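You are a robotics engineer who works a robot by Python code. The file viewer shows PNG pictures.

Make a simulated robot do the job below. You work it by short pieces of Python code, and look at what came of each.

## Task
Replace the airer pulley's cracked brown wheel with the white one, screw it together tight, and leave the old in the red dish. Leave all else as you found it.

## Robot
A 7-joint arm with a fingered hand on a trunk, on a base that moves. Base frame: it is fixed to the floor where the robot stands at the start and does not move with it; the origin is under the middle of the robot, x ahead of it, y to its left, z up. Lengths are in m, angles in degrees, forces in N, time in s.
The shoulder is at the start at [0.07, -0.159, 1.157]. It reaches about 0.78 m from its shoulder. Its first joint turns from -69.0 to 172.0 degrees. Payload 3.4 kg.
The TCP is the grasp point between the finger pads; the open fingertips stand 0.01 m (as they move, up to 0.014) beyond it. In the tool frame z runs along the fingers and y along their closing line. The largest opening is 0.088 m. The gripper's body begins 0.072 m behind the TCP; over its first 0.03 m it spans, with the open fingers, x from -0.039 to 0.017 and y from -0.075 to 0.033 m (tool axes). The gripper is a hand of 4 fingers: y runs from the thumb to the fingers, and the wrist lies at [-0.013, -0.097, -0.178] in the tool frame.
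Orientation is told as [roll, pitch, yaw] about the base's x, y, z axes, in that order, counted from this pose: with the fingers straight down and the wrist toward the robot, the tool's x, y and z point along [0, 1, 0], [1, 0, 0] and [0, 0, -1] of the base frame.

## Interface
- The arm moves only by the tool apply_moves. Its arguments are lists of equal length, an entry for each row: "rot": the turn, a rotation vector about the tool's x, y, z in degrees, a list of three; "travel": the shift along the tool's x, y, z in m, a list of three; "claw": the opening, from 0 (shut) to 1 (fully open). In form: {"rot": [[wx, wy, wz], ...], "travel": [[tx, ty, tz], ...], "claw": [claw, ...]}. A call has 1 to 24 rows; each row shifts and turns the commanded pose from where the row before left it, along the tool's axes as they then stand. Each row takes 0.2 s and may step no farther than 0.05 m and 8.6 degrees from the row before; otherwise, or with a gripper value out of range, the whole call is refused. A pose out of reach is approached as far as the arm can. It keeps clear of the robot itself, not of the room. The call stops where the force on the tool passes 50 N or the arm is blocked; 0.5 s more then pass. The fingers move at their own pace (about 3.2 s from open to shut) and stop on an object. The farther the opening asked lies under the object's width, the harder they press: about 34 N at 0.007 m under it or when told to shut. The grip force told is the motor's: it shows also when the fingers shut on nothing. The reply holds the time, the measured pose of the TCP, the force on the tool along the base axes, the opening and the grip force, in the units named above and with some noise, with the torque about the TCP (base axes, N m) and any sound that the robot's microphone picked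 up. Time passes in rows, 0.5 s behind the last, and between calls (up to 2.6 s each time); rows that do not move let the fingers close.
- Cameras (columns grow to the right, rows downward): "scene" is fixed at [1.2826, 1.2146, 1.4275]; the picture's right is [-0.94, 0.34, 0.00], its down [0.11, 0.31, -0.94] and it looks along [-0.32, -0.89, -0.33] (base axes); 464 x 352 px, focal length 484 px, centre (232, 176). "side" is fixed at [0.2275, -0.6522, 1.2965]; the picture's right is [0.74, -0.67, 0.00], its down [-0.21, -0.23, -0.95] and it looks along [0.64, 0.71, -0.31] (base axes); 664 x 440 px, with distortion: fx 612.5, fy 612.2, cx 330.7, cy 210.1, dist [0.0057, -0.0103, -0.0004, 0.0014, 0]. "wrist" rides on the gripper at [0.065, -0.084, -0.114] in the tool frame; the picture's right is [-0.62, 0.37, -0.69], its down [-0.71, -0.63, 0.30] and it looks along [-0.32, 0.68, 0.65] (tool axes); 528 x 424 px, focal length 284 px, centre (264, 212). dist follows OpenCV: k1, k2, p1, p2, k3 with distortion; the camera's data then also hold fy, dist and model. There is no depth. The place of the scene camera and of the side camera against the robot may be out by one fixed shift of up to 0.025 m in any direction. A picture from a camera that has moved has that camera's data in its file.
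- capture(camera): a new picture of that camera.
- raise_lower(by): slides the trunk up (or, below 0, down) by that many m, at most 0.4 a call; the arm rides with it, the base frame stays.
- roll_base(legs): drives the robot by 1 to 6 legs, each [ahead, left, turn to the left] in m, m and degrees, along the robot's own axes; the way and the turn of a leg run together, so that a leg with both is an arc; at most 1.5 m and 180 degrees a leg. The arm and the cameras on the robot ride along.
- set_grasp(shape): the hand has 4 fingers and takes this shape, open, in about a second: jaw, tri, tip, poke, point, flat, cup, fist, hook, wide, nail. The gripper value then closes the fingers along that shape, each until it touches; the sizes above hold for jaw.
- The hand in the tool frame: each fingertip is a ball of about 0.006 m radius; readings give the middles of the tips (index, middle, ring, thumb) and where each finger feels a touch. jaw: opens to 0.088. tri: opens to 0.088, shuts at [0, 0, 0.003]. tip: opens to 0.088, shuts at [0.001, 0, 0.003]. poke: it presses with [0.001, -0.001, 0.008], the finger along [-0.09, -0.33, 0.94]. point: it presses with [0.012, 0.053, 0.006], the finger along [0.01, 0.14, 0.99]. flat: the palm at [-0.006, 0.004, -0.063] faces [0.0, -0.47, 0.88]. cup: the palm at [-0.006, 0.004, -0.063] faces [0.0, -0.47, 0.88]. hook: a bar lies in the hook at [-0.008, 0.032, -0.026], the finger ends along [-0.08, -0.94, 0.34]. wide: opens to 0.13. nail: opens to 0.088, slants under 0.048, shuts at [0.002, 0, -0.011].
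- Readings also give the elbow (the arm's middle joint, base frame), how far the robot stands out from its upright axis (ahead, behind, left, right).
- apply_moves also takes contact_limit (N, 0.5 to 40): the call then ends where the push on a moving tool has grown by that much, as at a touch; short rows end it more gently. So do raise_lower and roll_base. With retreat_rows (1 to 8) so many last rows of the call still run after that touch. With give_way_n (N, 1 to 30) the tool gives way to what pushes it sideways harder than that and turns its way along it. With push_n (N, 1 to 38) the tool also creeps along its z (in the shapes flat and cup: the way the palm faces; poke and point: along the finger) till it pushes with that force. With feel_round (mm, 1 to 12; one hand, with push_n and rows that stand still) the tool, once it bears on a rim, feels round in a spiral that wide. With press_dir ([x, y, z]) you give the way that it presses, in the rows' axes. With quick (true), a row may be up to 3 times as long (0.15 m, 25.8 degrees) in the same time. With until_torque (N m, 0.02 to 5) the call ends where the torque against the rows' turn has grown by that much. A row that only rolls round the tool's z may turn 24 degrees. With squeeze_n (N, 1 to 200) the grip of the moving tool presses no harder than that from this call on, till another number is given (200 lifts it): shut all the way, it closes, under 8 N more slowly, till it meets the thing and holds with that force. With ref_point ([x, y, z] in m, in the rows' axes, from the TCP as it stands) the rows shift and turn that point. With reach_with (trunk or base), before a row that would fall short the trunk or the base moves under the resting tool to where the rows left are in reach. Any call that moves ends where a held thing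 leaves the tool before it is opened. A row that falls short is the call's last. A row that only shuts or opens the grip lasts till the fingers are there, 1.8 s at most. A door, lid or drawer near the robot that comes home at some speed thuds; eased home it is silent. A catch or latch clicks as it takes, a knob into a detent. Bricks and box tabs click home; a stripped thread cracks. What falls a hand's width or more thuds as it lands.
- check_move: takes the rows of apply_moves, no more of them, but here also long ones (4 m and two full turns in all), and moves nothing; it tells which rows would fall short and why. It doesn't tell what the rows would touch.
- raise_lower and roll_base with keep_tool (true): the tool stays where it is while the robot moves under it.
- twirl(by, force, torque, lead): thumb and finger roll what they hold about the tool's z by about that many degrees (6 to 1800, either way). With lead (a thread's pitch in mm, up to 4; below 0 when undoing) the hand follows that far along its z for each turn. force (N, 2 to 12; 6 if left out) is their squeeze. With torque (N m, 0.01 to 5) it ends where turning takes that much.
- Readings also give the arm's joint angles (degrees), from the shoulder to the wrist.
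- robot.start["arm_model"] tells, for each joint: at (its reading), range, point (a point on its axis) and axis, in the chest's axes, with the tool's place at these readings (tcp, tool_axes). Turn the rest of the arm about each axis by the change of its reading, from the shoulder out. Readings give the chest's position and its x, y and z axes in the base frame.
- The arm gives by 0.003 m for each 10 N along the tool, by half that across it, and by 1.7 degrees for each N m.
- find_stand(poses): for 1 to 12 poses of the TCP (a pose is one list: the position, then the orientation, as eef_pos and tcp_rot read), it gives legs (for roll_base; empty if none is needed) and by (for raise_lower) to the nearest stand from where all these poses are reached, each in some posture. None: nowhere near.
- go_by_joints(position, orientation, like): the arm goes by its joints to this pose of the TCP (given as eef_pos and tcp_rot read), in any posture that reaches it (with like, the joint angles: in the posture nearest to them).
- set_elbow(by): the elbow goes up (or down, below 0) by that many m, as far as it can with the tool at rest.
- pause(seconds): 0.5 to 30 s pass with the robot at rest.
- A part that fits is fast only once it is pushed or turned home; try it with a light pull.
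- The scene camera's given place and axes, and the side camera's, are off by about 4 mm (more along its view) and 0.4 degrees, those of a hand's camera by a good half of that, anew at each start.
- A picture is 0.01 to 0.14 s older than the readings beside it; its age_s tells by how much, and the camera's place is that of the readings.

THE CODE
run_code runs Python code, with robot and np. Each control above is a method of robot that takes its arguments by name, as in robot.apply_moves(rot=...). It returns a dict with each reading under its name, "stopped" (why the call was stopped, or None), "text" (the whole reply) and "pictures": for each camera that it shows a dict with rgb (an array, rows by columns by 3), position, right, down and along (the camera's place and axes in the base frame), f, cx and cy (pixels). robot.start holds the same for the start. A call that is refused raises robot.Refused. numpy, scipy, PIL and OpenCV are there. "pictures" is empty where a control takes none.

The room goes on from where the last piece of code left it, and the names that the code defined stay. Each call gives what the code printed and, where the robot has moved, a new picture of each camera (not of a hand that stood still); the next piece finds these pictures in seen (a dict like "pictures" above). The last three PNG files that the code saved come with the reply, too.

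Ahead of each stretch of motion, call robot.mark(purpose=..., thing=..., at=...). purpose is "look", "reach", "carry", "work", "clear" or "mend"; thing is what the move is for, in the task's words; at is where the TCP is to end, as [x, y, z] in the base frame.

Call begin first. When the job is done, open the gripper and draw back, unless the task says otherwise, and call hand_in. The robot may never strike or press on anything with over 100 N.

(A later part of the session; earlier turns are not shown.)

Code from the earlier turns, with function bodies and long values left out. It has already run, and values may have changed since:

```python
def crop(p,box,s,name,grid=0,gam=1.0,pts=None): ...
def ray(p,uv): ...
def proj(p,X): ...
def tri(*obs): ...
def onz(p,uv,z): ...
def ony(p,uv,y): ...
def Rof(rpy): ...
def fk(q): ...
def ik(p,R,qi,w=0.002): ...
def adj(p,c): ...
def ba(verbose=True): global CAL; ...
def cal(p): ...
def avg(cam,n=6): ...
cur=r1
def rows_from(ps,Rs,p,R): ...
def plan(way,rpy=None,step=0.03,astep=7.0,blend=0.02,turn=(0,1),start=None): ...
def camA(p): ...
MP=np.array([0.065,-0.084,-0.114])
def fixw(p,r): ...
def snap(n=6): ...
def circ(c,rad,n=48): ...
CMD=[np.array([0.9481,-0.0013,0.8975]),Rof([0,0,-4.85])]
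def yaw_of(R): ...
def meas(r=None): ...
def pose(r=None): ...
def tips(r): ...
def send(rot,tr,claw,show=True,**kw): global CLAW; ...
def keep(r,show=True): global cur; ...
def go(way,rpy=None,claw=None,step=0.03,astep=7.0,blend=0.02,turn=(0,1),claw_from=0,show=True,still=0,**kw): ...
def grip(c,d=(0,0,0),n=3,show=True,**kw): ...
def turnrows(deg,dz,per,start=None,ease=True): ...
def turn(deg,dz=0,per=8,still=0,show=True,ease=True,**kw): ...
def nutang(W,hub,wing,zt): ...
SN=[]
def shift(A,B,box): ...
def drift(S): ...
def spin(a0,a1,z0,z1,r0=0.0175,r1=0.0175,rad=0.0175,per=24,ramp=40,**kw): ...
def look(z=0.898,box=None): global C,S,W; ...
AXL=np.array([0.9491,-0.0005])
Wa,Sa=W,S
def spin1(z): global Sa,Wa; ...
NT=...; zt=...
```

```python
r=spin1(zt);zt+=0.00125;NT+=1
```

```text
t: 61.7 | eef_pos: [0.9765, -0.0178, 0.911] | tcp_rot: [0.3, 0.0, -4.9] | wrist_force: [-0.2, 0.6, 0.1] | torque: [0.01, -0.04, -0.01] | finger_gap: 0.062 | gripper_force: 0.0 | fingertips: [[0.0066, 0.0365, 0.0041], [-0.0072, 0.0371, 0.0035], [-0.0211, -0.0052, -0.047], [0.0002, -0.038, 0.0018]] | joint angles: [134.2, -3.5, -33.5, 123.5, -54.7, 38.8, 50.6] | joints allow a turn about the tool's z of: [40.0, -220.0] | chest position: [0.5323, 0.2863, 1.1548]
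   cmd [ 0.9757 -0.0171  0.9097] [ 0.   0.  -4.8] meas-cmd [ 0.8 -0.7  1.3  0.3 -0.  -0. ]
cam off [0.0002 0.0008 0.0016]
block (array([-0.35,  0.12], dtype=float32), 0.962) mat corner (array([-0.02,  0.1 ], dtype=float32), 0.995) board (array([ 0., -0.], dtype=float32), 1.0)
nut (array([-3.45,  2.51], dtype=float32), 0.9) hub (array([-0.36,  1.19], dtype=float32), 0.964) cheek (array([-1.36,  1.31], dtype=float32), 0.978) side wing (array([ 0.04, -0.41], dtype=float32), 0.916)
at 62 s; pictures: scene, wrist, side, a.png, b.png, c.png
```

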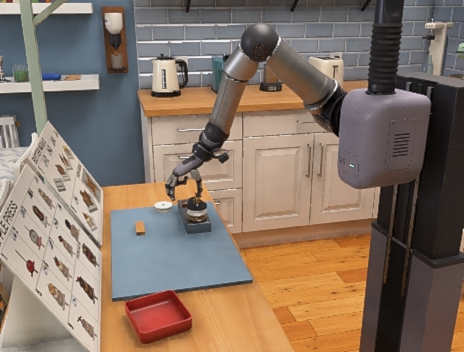

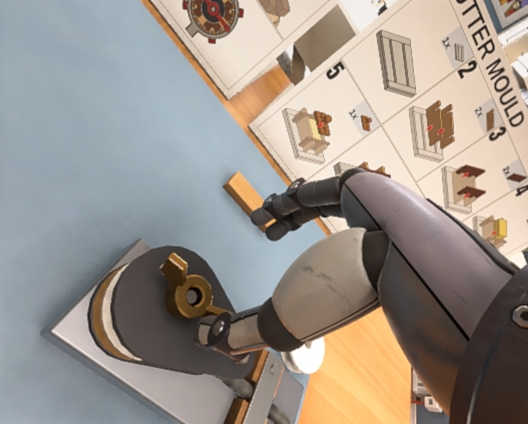

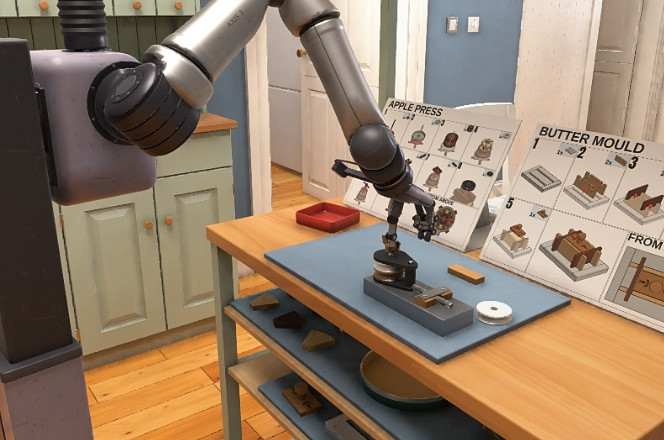

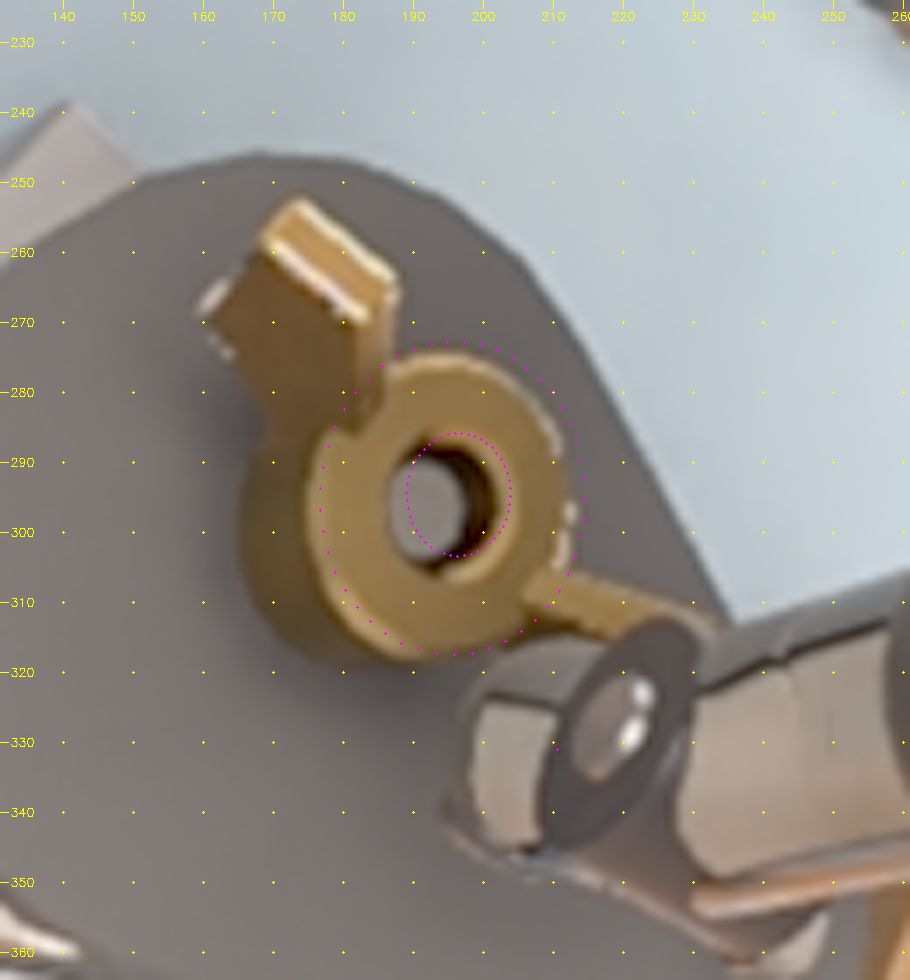

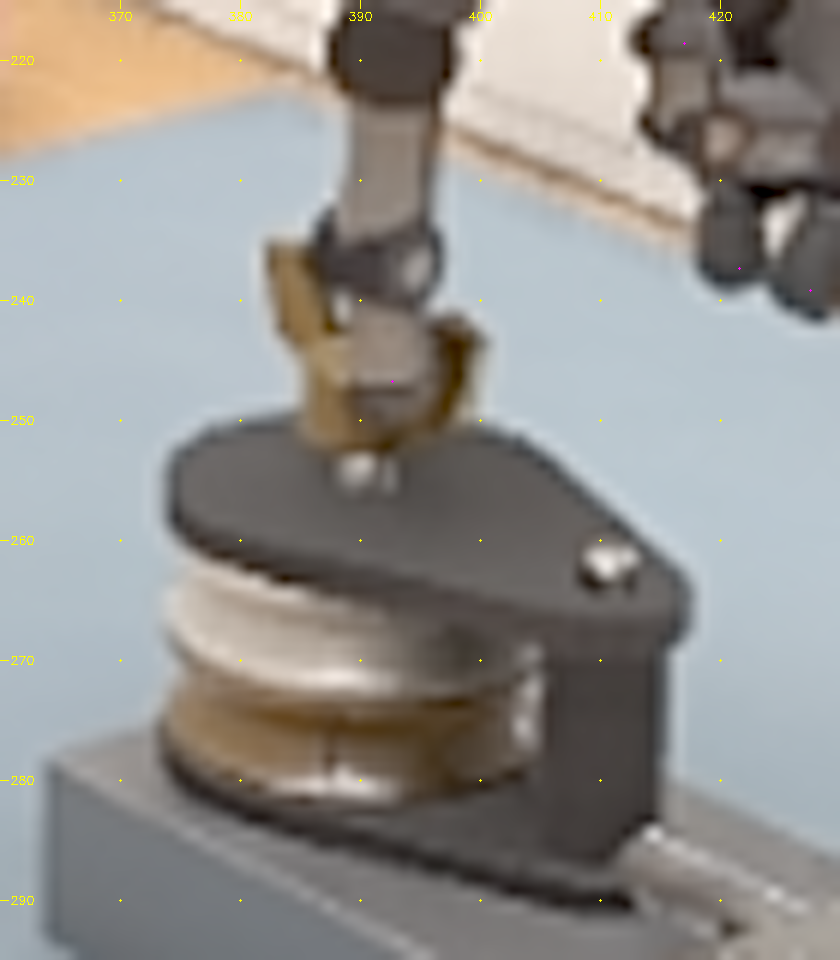

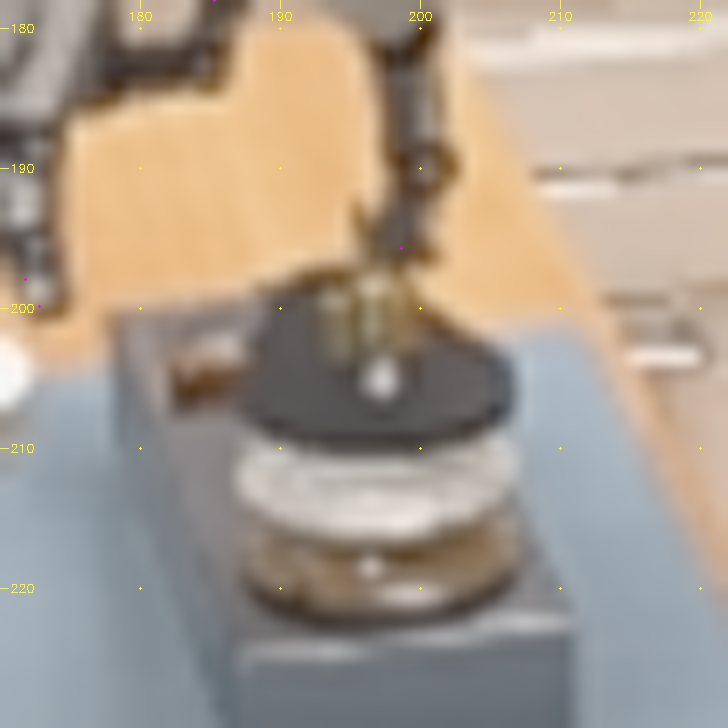

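```python
print(nutang(W,(193.8,296.2),(178.3,261.3),0.9040))
robot.mark(purpose="reach",thing="wing nut",at=[0.9477,-0.0014,0.9035])
go([[0.9477,-0.0013,0.9033]],[0,0,-3],claw=0.3,claw_from=0.2,step=0.008)
grip(0,n=4,squeeze_n=7)
look(0.904)
```

```text
(array([0.9479, 0.0001, 0.904 ]), np.float64(0.020113996925337926), np.float64(-7.071610810779799))
t: 63.5 | eef_pos: [0.9491, 0.0003, 0.9046] | tcp_rot: [0.1, 0.0, -3.0] | wrist_force: [0.4, 0.0, 0.4] | torque: [0.03, 0.01, 0.0] | finger_gap: 0.0281 | gripper_force: 0.0 | fingertips: [[0.0079, 0.0181, 0.0031], [-0.008, 0.017, 0.0029], [-0.0211, -0.0052, -0.047], [0.0005, -0.0198, 0.0021]] | joint angles: [134.1, -5.8, -33.4, 130.1, -50.1, 43.7, 44.3] | joints allow a turn about the tool's z of: [30.0, -210.0] | chest position: [0.5323, 0.2864, 1.1548]
   cmd [ 0.9477 -0.0013  0.9033] [ 0.  0. -3.] meas-cmd [ 1.4  1.6  1.3  0.1 -0.  -0. ]
t: 65.3 | eef_pos: [0.9494, 0.0001, 0.9047] | tcp_rot: [0.1, 0.0, -3.1] | wrist_force: [0.7, -0.7, 1.6] | mean force: [0.5, -0.26, 0.43] | torque: [-0.03, -0.01, -0.01] | finger_gap: 0.0114 | gripper_force: 4.8 | fingertips: [[0.0069, 0.0122, 0.0038], [-0.0073, 0.0112, 0.0031], [-0.0214, -0.0063, -0.0519], [-0.0005, -0.0145, 0.0024]] | touch: [[0.0059, 0.008, 0.0043], [-0.005, 0.0065, 0.0035], -, [0.0013, -0.0099, 0.0022]] | joint angles: [134.1, -5.7, -33.4, 130.1, -50.1, 43.7, 44.3] | joints allow a turn about the tool's z of: [30.0, -210.0] | chest position: [0.5324, 0.2863, 1.1548]
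   cmd [ 0.9477 -0.0013  0.9033] [ 0.  0. -3.] meas-cmd [ 1.7  1.4  1.4  0.1 -0.  -0.1]
cam off [ 0.0023 -0.0012 -0.0004]
at 65 s; pictures: scene, wrist, side, a.png, b.png, c.png
```

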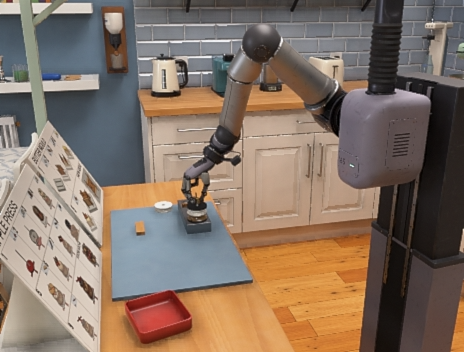

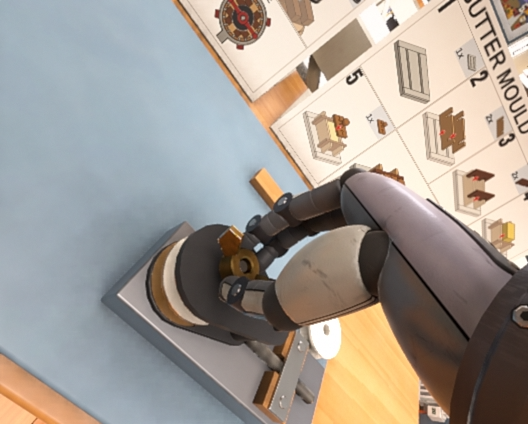

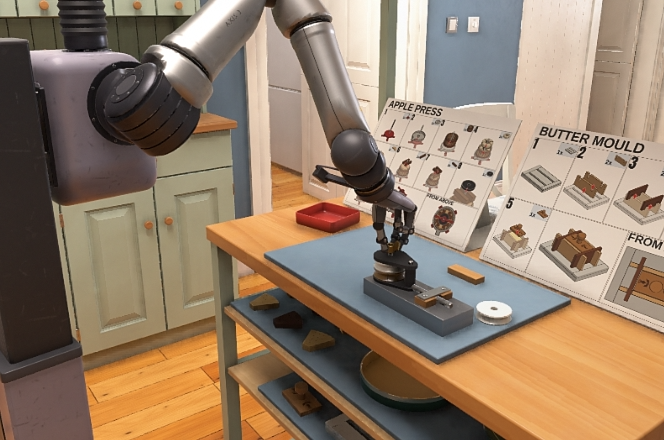

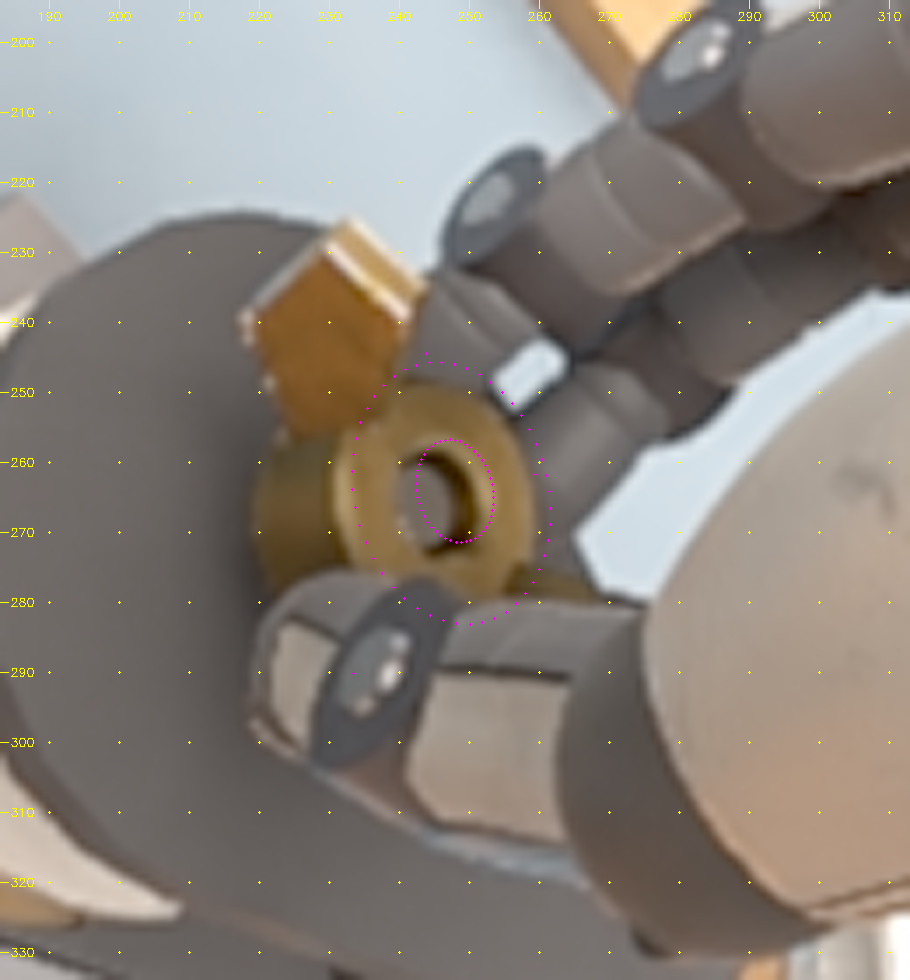

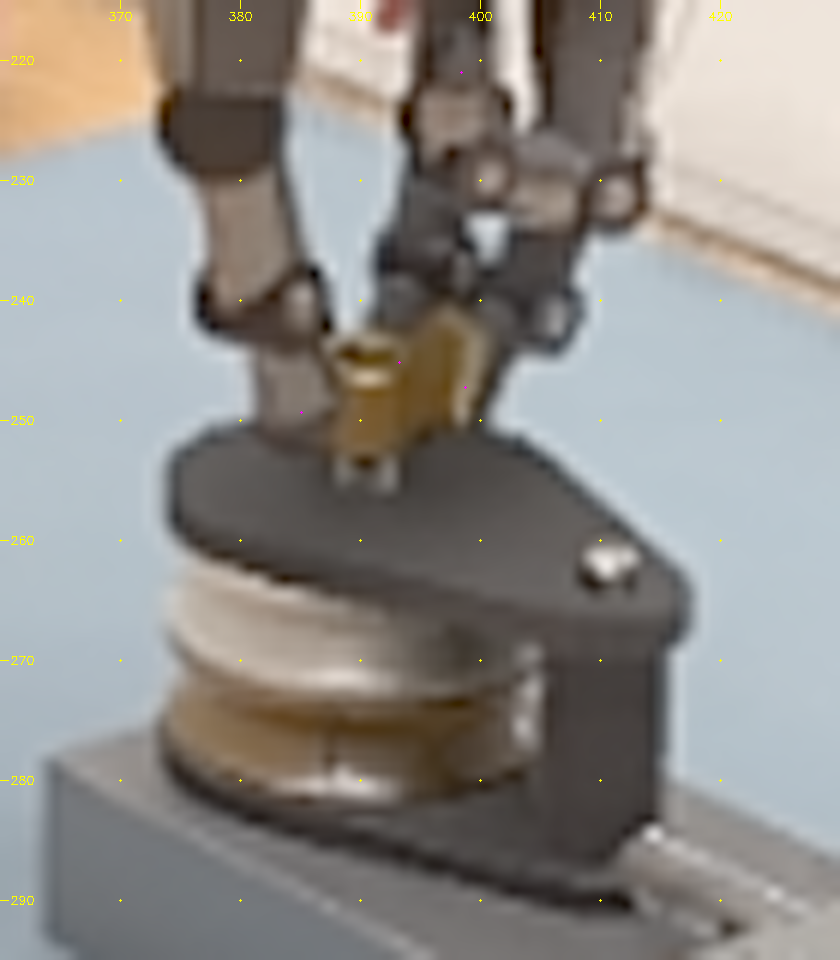

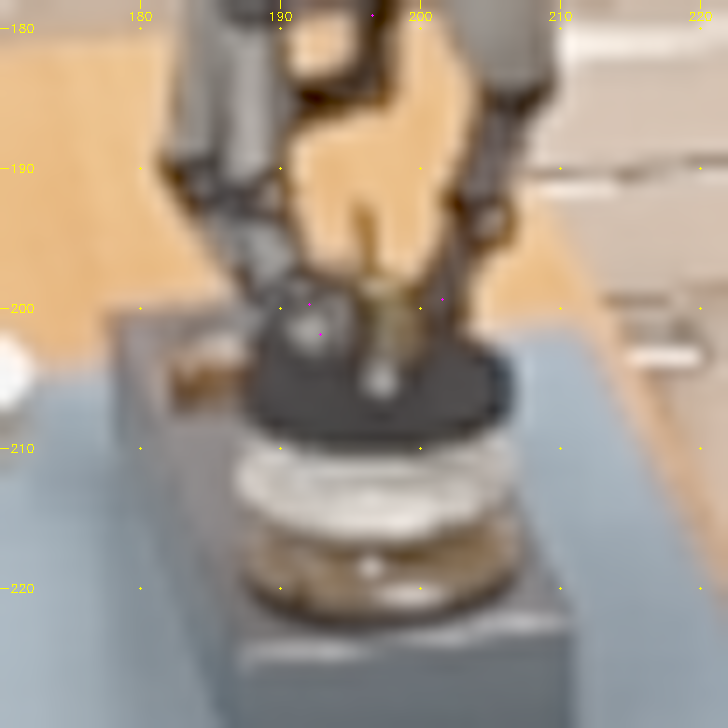

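```python
NUTG=(cur,S,C,W)
robot.mark(purpose="carry",thing="wing nut",at=[0.985,0.105,0.821])
go([[0.9477,-0.0013,0.920]],step=0.004,contact_limit=3)
look(0.9207)
```

```text
t: 67.2 | eef_pos: [0.9487, -0.0006, 0.921] | tcp_rot: [0.1, 0.1, -2.9] | wrist_force: [1.1, 0.0, -0.3] | torque: [0.0, -0.01, 0.02] | finger_gap: 0.0115 | gripper_force: 4.9 | fingertips: [[0.0069, 0.0122, 0.0038], [-0.0073, 0.0112, 0.0031], [-0.0212, -0.0032, -0.0545], [-0.0005, -0.0145, 0.0024]] | touch: [[0.006, 0.0071, 0.0046], [-0.0049, 0.0074, 0.0038], -, [0.0007, -0.0099, 0.0036]] | joint angles: [137.3, -6.7, -34.2, 130.9, -53.8, 42.4, 47.3] | joints allow a turn about the tool's z of: [30.0, -210.0] | chest position: [0.5319, 0.2873, 1.1573]
   cmd [ 0.9477 -0.0013  0.92  ] [ 0.  0. -3.] meas-cmd [1.  0.7 1.  0.1 0.1 0.1]
cam off [ 0.002  -0.001   0.0006]
at 67 s; pictures: scene, wrist, side, a.png, b.png, c.png
```

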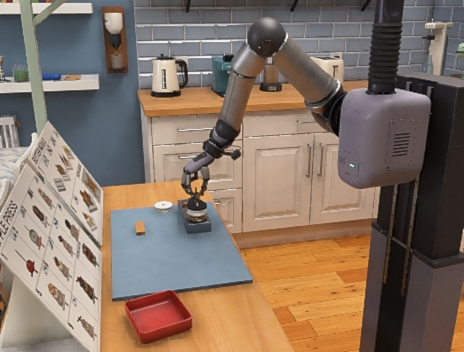

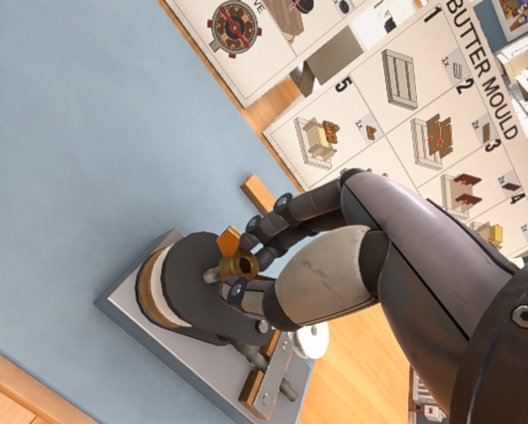

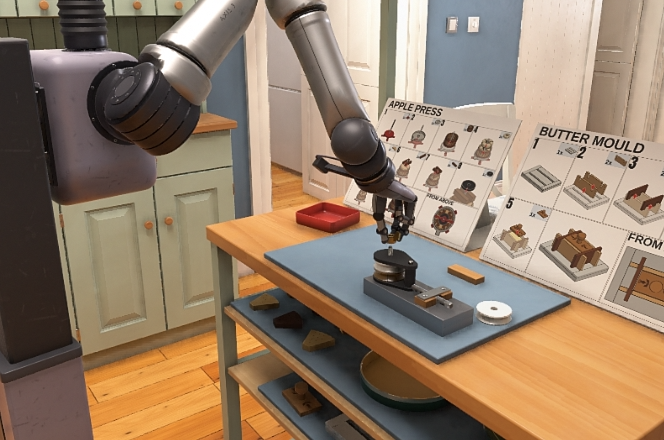

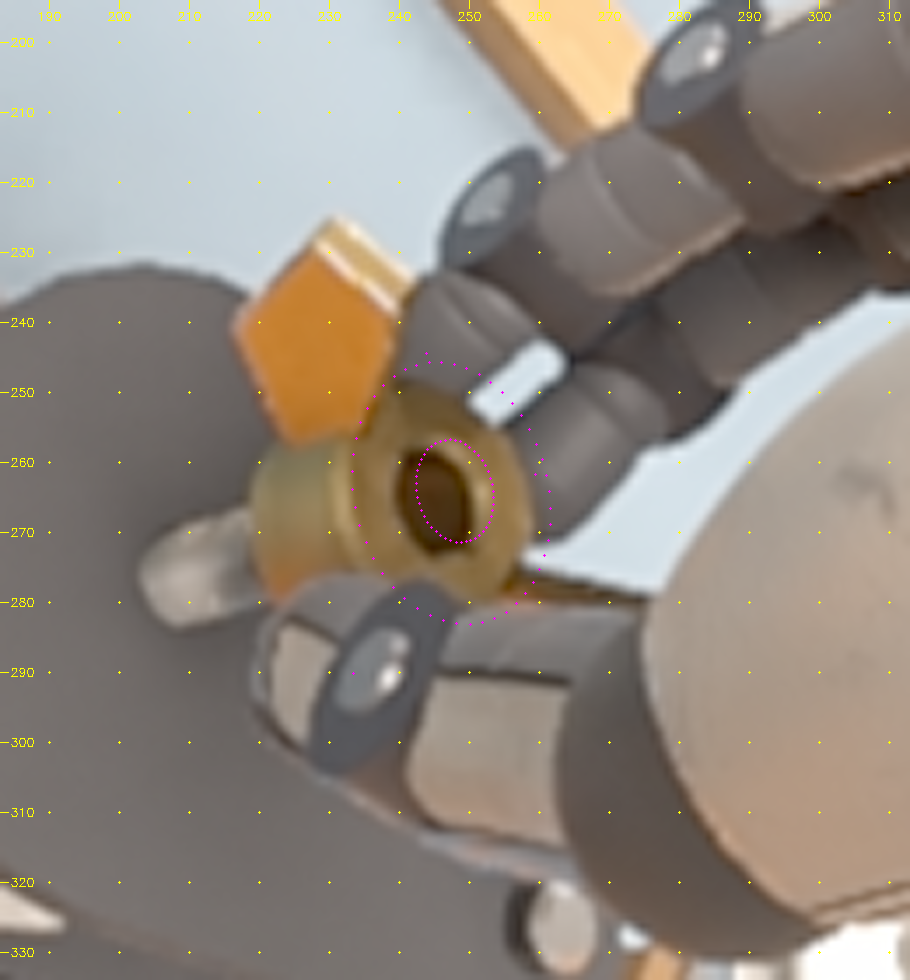

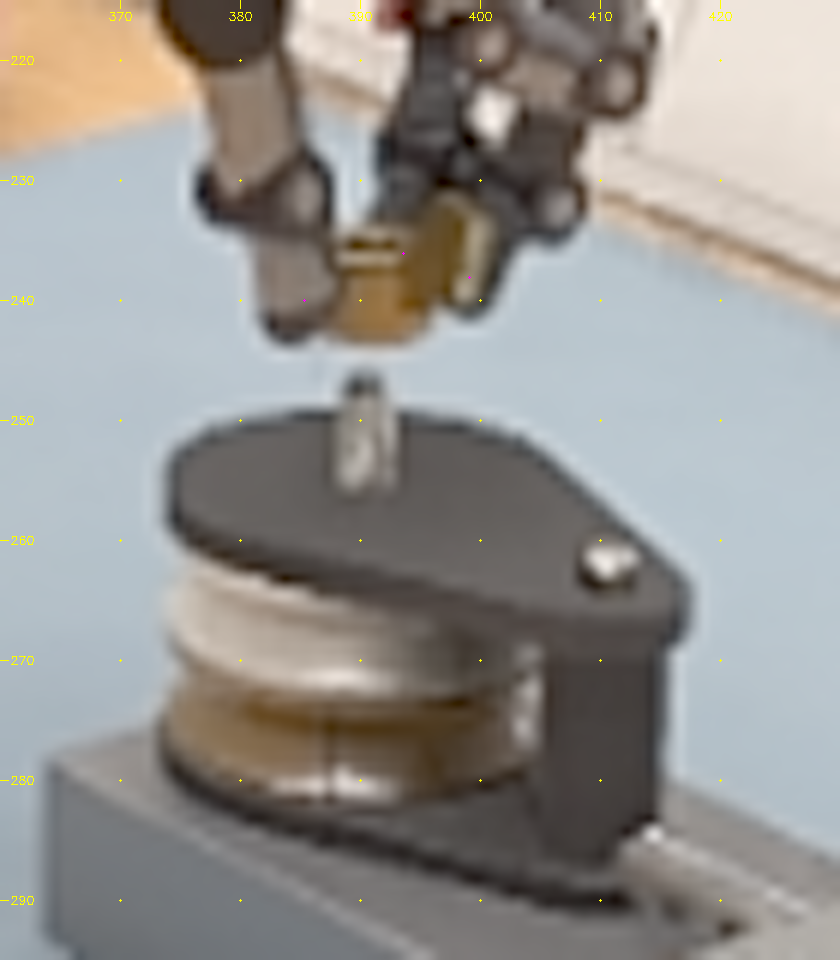

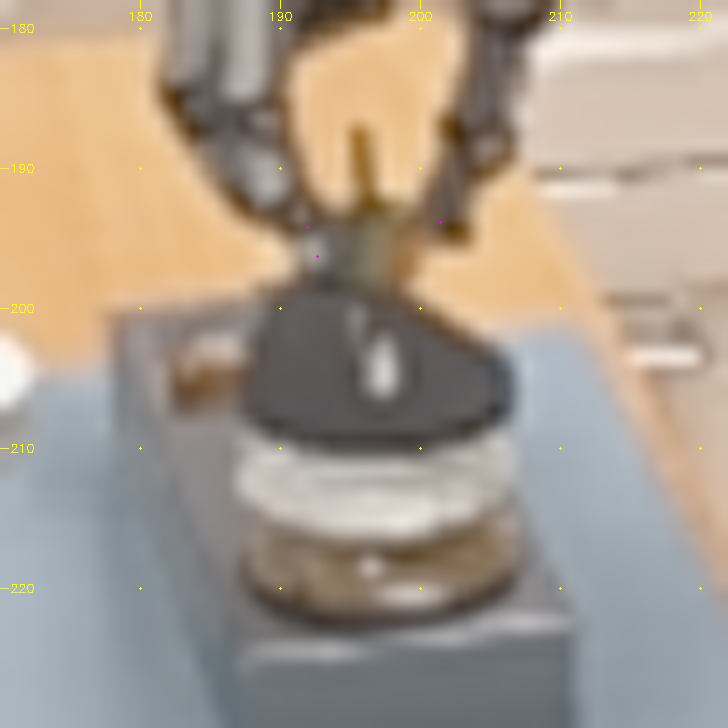

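```python
NUTUP=(cur,S,C,W)
robot.mark(purpose="carry",thing="wing nut",at=[0.97,0.10,0.82])
go([[0.97,0.10,0.92],[0.97,0.10,0.828]],step=0.025,blend=0.045)
go([[0.97,0.10,0.817]],step=0.0015,contact_limit=2)
def lookat(X,h=70,s=7):
    global S,C,W
    S,C,W=snap();SN.append((cur,S,C,W))
    for p,n,hh,ss in [(W,'a.png',h,s),(S,'b.png',40,12),(C,'c.png',26,14)]:
        u,v=proj(cal(p),np.array(X,float))[0].astype(int);H,Wd=p['rgb'].shape[:2];u=int(np.clip(u,hh,Wd-hh));v=int(np.clip(v,hh,H-hh))
        crop(p,(u-hh,v-hh,u+hh,v+hh),ss,n,10,0.7,proj(cal(p),tips(cur)))
lookat(pose()[0])
```

```text
t: 69.7 | eef_pos: [0.9712, 0.1004, 0.8292] | tcp_rot: [0.0, 0.1, -3.2] | wrist_force: [-0.1, 0.5, -0.3] | torque: [0.01, 0.01, -0.01] | finger_gap: 0.0103 | gripper_force: 4.8 | fingertips: [[0.0072, 0.0113, 0.0039], [-0.0071, 0.0102, 0.003], [-0.0212, -0.0032, -0.0545], [0.0006, -0.015, 0.0026]] | touch: [[0.0064, 0.0083, 0.0038], [-0.0045, 0.006, 0.0031], -, [0.0012, -0.01, 0.0027]] | joint angles: [124.2, -9.7, -12.0, 125.6, -15.5, 39.0, 24.7] | joints allow a turn about the tool's z of: [20.0, -210.0] | chest position: [0.5319, 0.2875, 1.1576]
   cmd [0.97  0.1   0.828] [ 0.  0. -3.] meas-cmd [ 1.2  0.4  1.2  0.   0.1 -0.2]
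t: 72.0 | eef_pos: [0.9695, 0.1006, 0.8239] | tcp_rot: [0.1, 0.1, -3.0] | wrist_force: [-0.1, 0.5, 0.5] | torque: [0.0, -0.03, -0.02] | finger_gap: 0.0138 | gripper_force: 5.5 | fingertips: [[0.0064, 0.0109, 0.0036], [-0.0063, 0.0105, 0.0025], [-0.0212, -0.0032, -0.0545], [0.0004, -0.0138, 0.002]] | touch: [[0.0058, 0.0082, 0.0025], [-0.0057, 0.0062, 0.0016], -, [0.0012, -0.0095, 0.0026]] | joint angles: [122.7, -9.7, -12.0, 125.0, -14.9, 39.8, 24.5] | joints allow a turn about the tool's z of: [20.0, -210.0] | chest position: [0.532, 0.2876, 1.1576] | stopped in row 9: the force on the tool changed by as much as was asked; the commanded pose now lies on the row's line, as far along as the tool got
   cmd [0.97   0.1    0.8239] [ 0.  0. -3.] meas-cmd [-0.5  0.6 -0.   0.1  0.1 -0. ]
cam off [ 0.0008  0.0012 -0.0016]
at 72 s; pictures: scene, wrist, side, a.png, b.png, c.png
```

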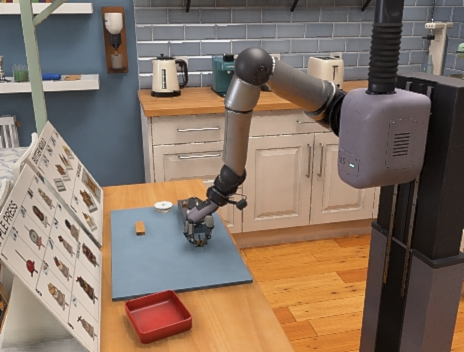

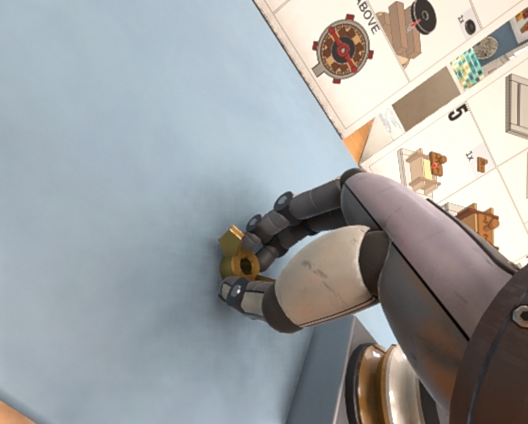

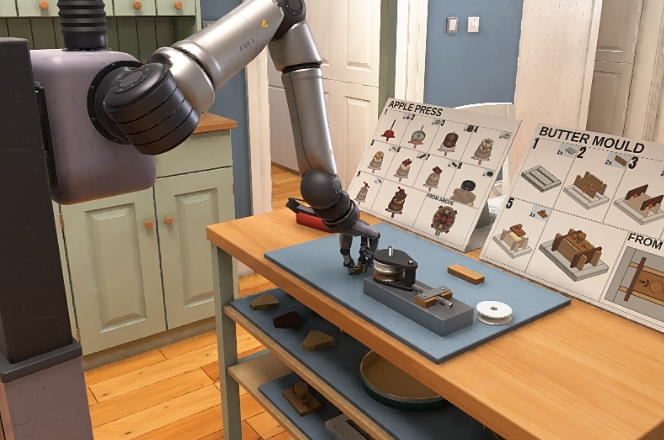

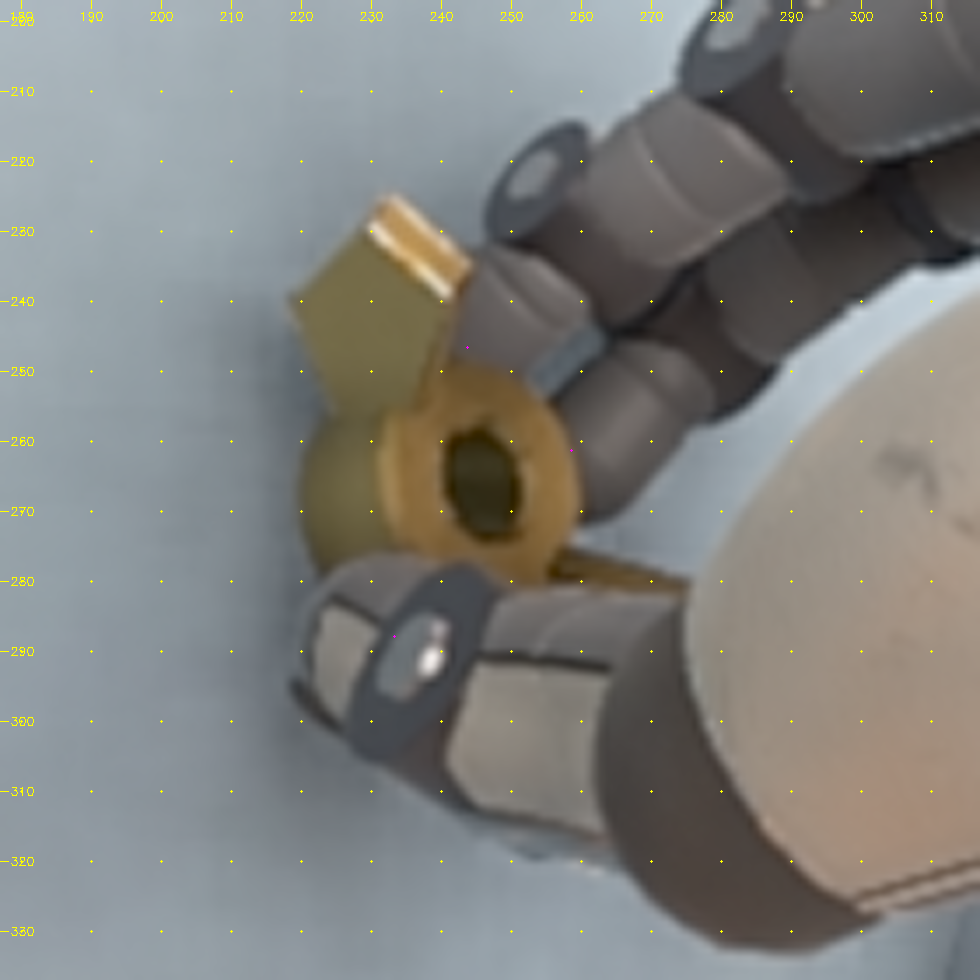

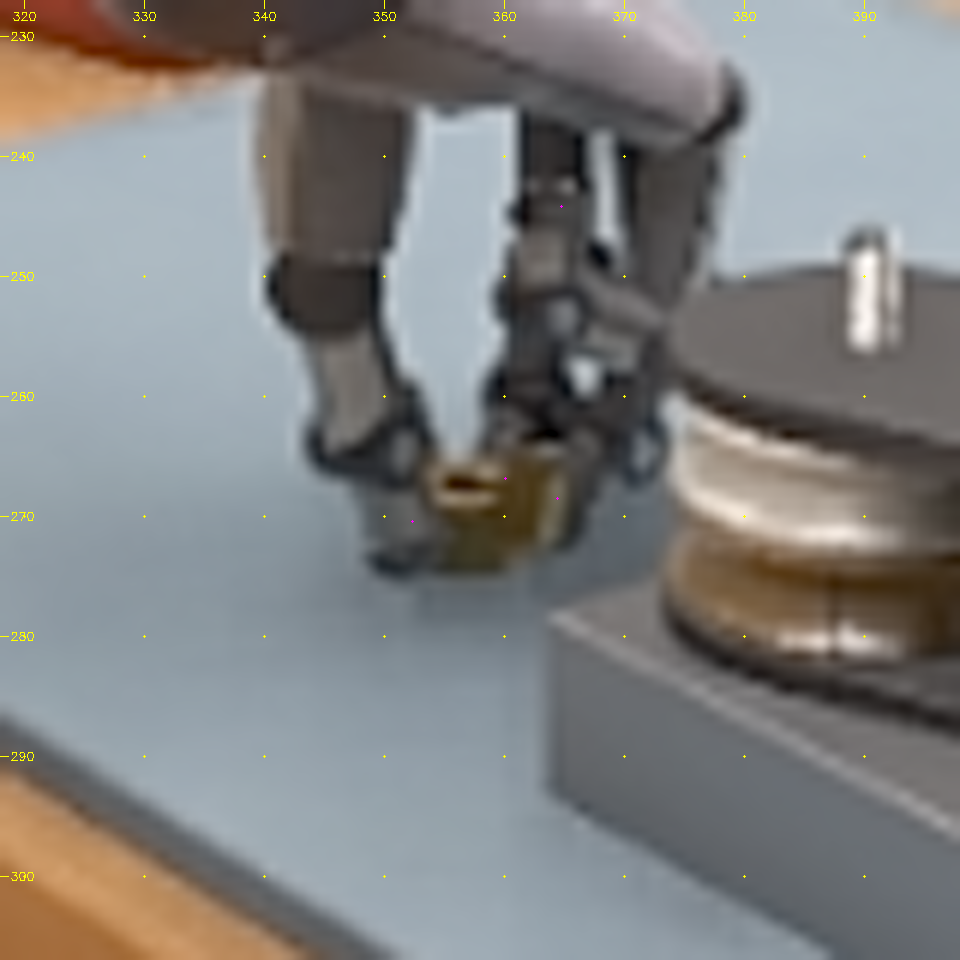

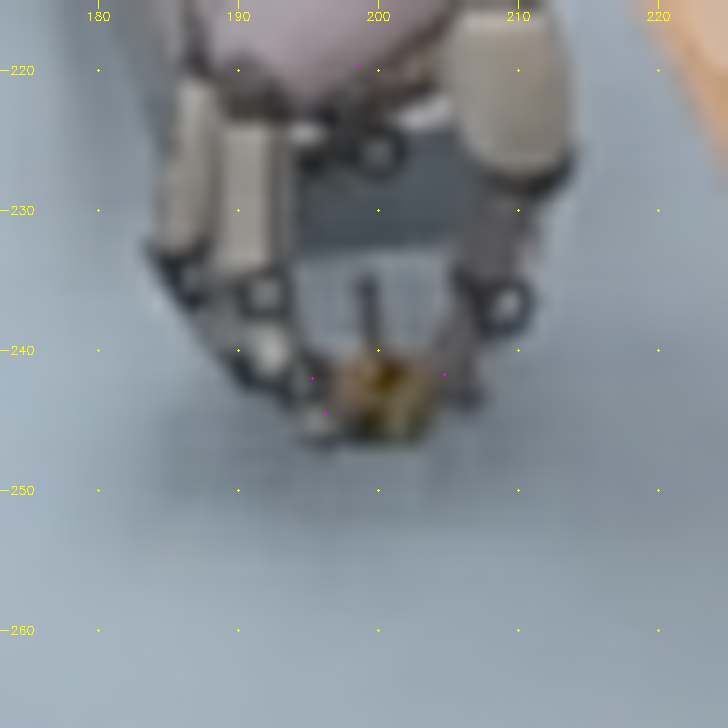

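```python
NUTSET=(cur,S,C,W)
Wn=dict(W);Wn['position']=W['position']+np.array([0.0005,0.0008,-0.001])
lay=[(0.8415,0.029),(0.8465,0.029),(0.8635,0.029),(0.8815,0.029),(0.8872,0.029)]
X=np.concatenate([circ(np.r_[AXL,z],rr,120) for z,rr in lay])
crop(Wn,(330,330,450,424),9,'a.png',10,0.6,proj(cal(Wn),X))
crop(Wn,(330,330,450,424),9,'b.png',10,0.6)
Wu=NUTUP[3];Wu=dict(Wu);Wu['position']=Wu['position']+np.array([0.0015,0,0.0007])
crop(Wu,(125,220,295,360),7,'c.png',10,0.6,proj(cal(Wu),X))
```

```text
at 72 s; pictures: a.png, b.png, c.png
```

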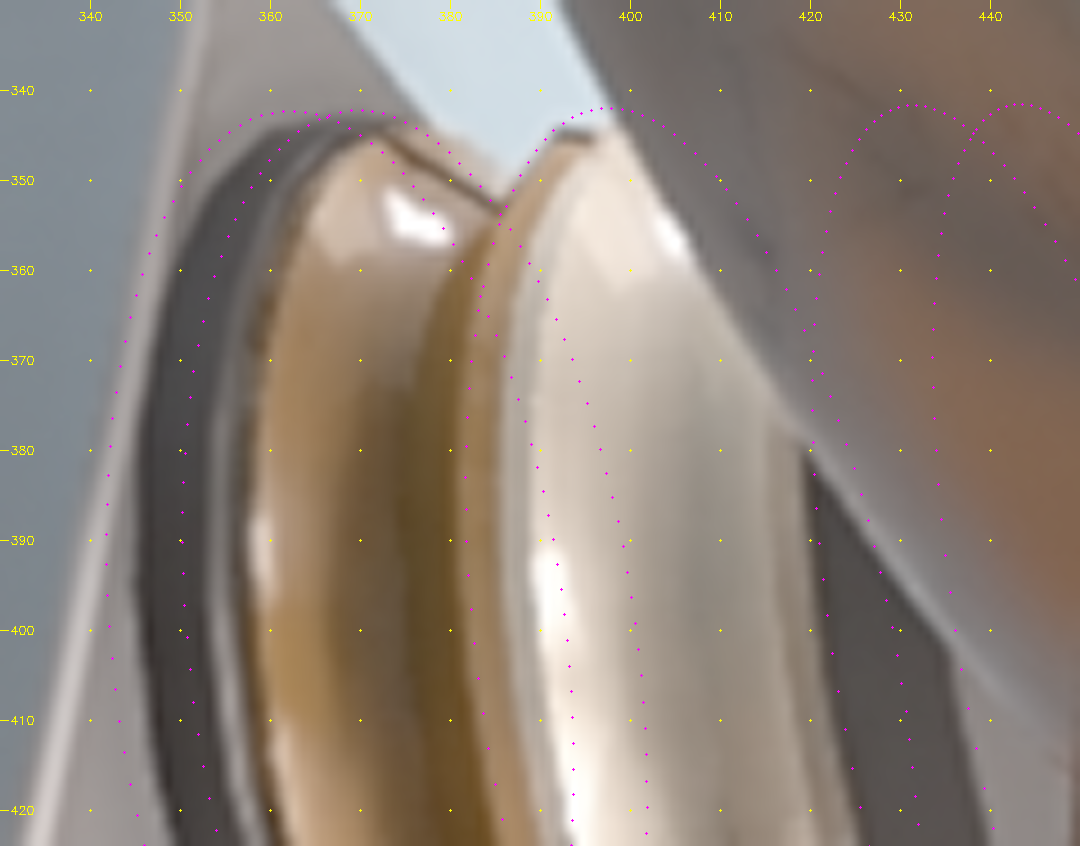

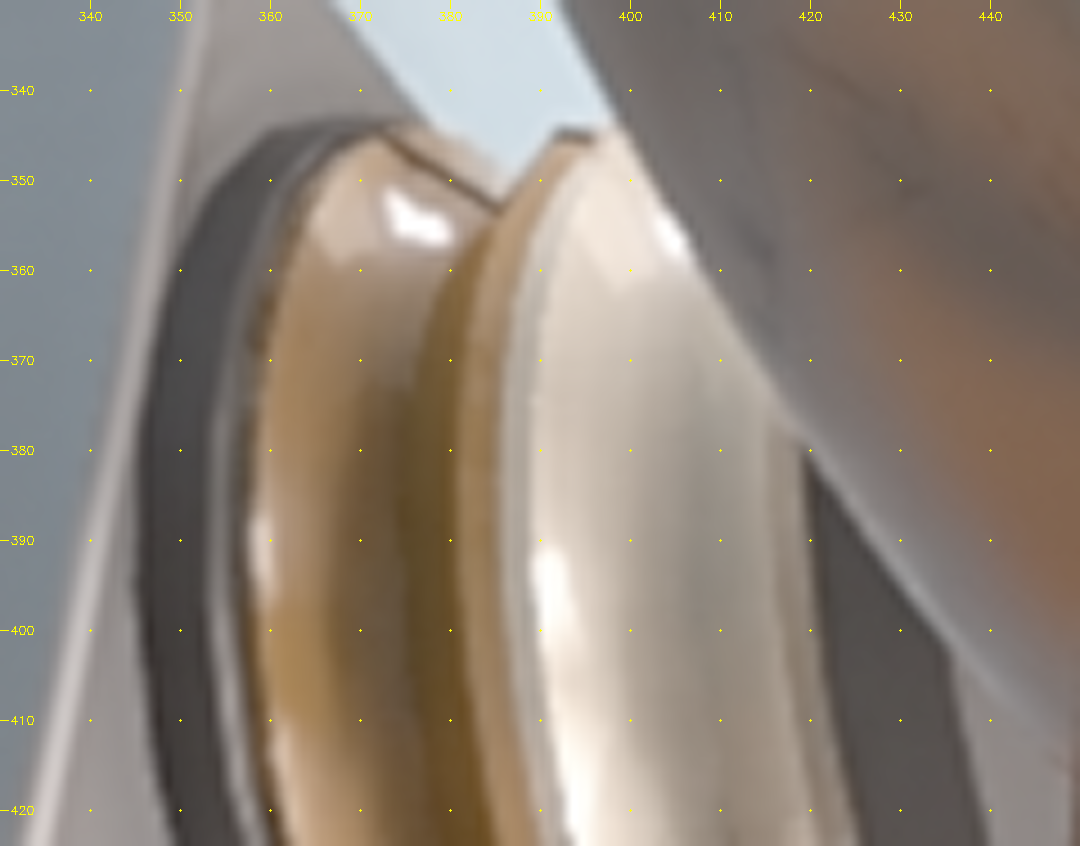

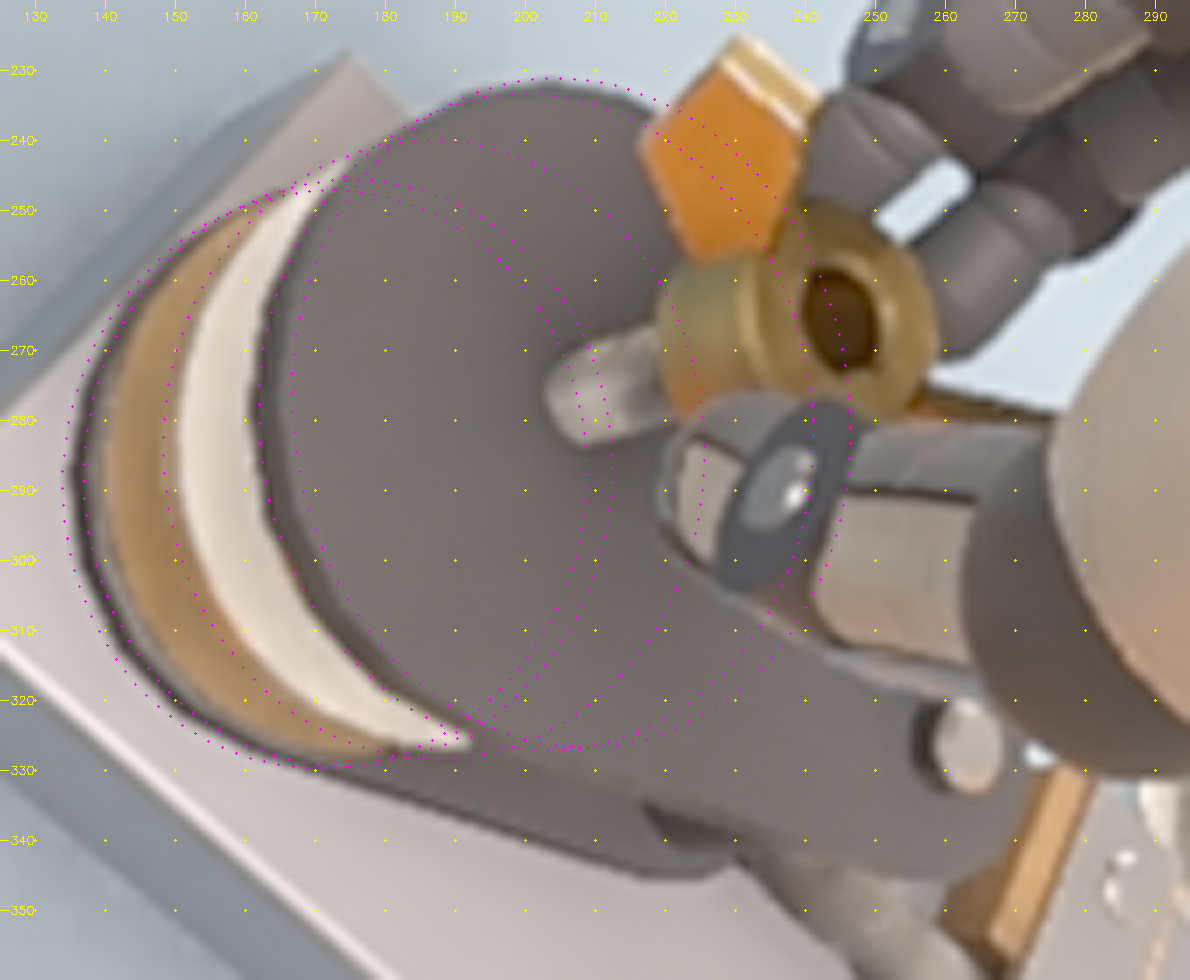

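```python
CMD[0]=np.array([0.9708,0.1004,0.823]);NUTP=CMD[0].copy()
def off():
    return ((np.array(cur['eef_pos'])-cur['cmd'][0])+(W['rawpos']-(cur['cmd'][0]+cur['cmd'][1]@MP)))/2
robot.mark(purpose="clear",thing="wing nut",at=[0.971,0.10,0.86])
grip(0.33,n=1)
robot.mark(purpose="reach",thing="pulley cheek",at=[0.9493,-0.0005,0.8875])
go([[0.9708,0.1004,0.93],[0.9493,-0.0005,0.93],[0.9493,-0.0005,0.898]],[0,0,-6.6],claw=0.82,step=0.022,blend=0.035)
lookat([0.9493,-0.0005,0.887],85,6);print(off())
X=np.concatenate([circ(np.r_[AXL,z],rr,90) for z,rr in [(0.8872,0.029),(0.881,0.029),(0.8872,0.004),(0.9008,0.003)]])
crop(W,(150,195,320,345),7,'a.png',10,0.6,proj(cal(W),np.r_[X,tips(cur)]))
```

```text
t: 73.2 | eef_pos: [0.9695, 0.1006, 0.8239] | tcp_rot: [0.1, 0.1, -3.0] | wrist_force: [0.0, 0.5, -0.2] | mean force: [0.06, 0.07, 0.16] | torque: [0.0, -0.02, 0.03] | finger_gap: 0.0274 | gripper_force: 0.1 | fingertips: [[0.0068, 0.0207, 0.0044], [-0.007, 0.0202, 0.0029], [-0.0214, -0.0056, -0.0479], [-0.0004, -0.0207, 0.0018]] | joint angles: [122.7, -9.7, -12.0, 125.0, -14.9, 39.8, 24.5] | joints allow a turn about the tool's z of: [20.0, -210.0] | chest position: [0.532, 0.2875, 1.1576]
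   cmd [0.9708 0.1004 0.823 ] [ 0.  0. -3.] meas-cmd [-1.3  0.2  0.9  0.1  0.1 -0. ]
t: 76.4 | eef_pos: [0.9487, -0.0008, 0.8977] | tcp_rot: [0.2, 0.0, -6.3] | wrist_force: [-0.8, -0.5, 0.4] | torque: [-0.02, 0.01, 0.01] | finger_gap: 0.0728 | gripper_force: 0.1 | fingertips: [[0.0075, 0.0423, 0.0041], [-0.0066, 0.0419, 0.0032], [-0.0211, -0.006, -0.0471], [0.0003, -0.0429, 0.0017]] | joint angles: [141.4, 10.0, -24.7, 130.1, -36.6, 31.0, 21.9] | joints allow a turn about the tool's z of: [40.0, -220.0] | chest position: [0.5318, 0.287, 1.1575]
   cmd [ 0.9493 -0.0005  0.898 ] [ 0.   0.  -6.6] meas-cmd [-0.6 -0.3 -0.3  0.2 -0.   0.3]
cam off [-0.     -0.0014 -0.0004]
[-0.0003 -0.0009 -0.0003]
at 76 s; pictures: scene, wrist, side, b.png, c.png, a.png
```

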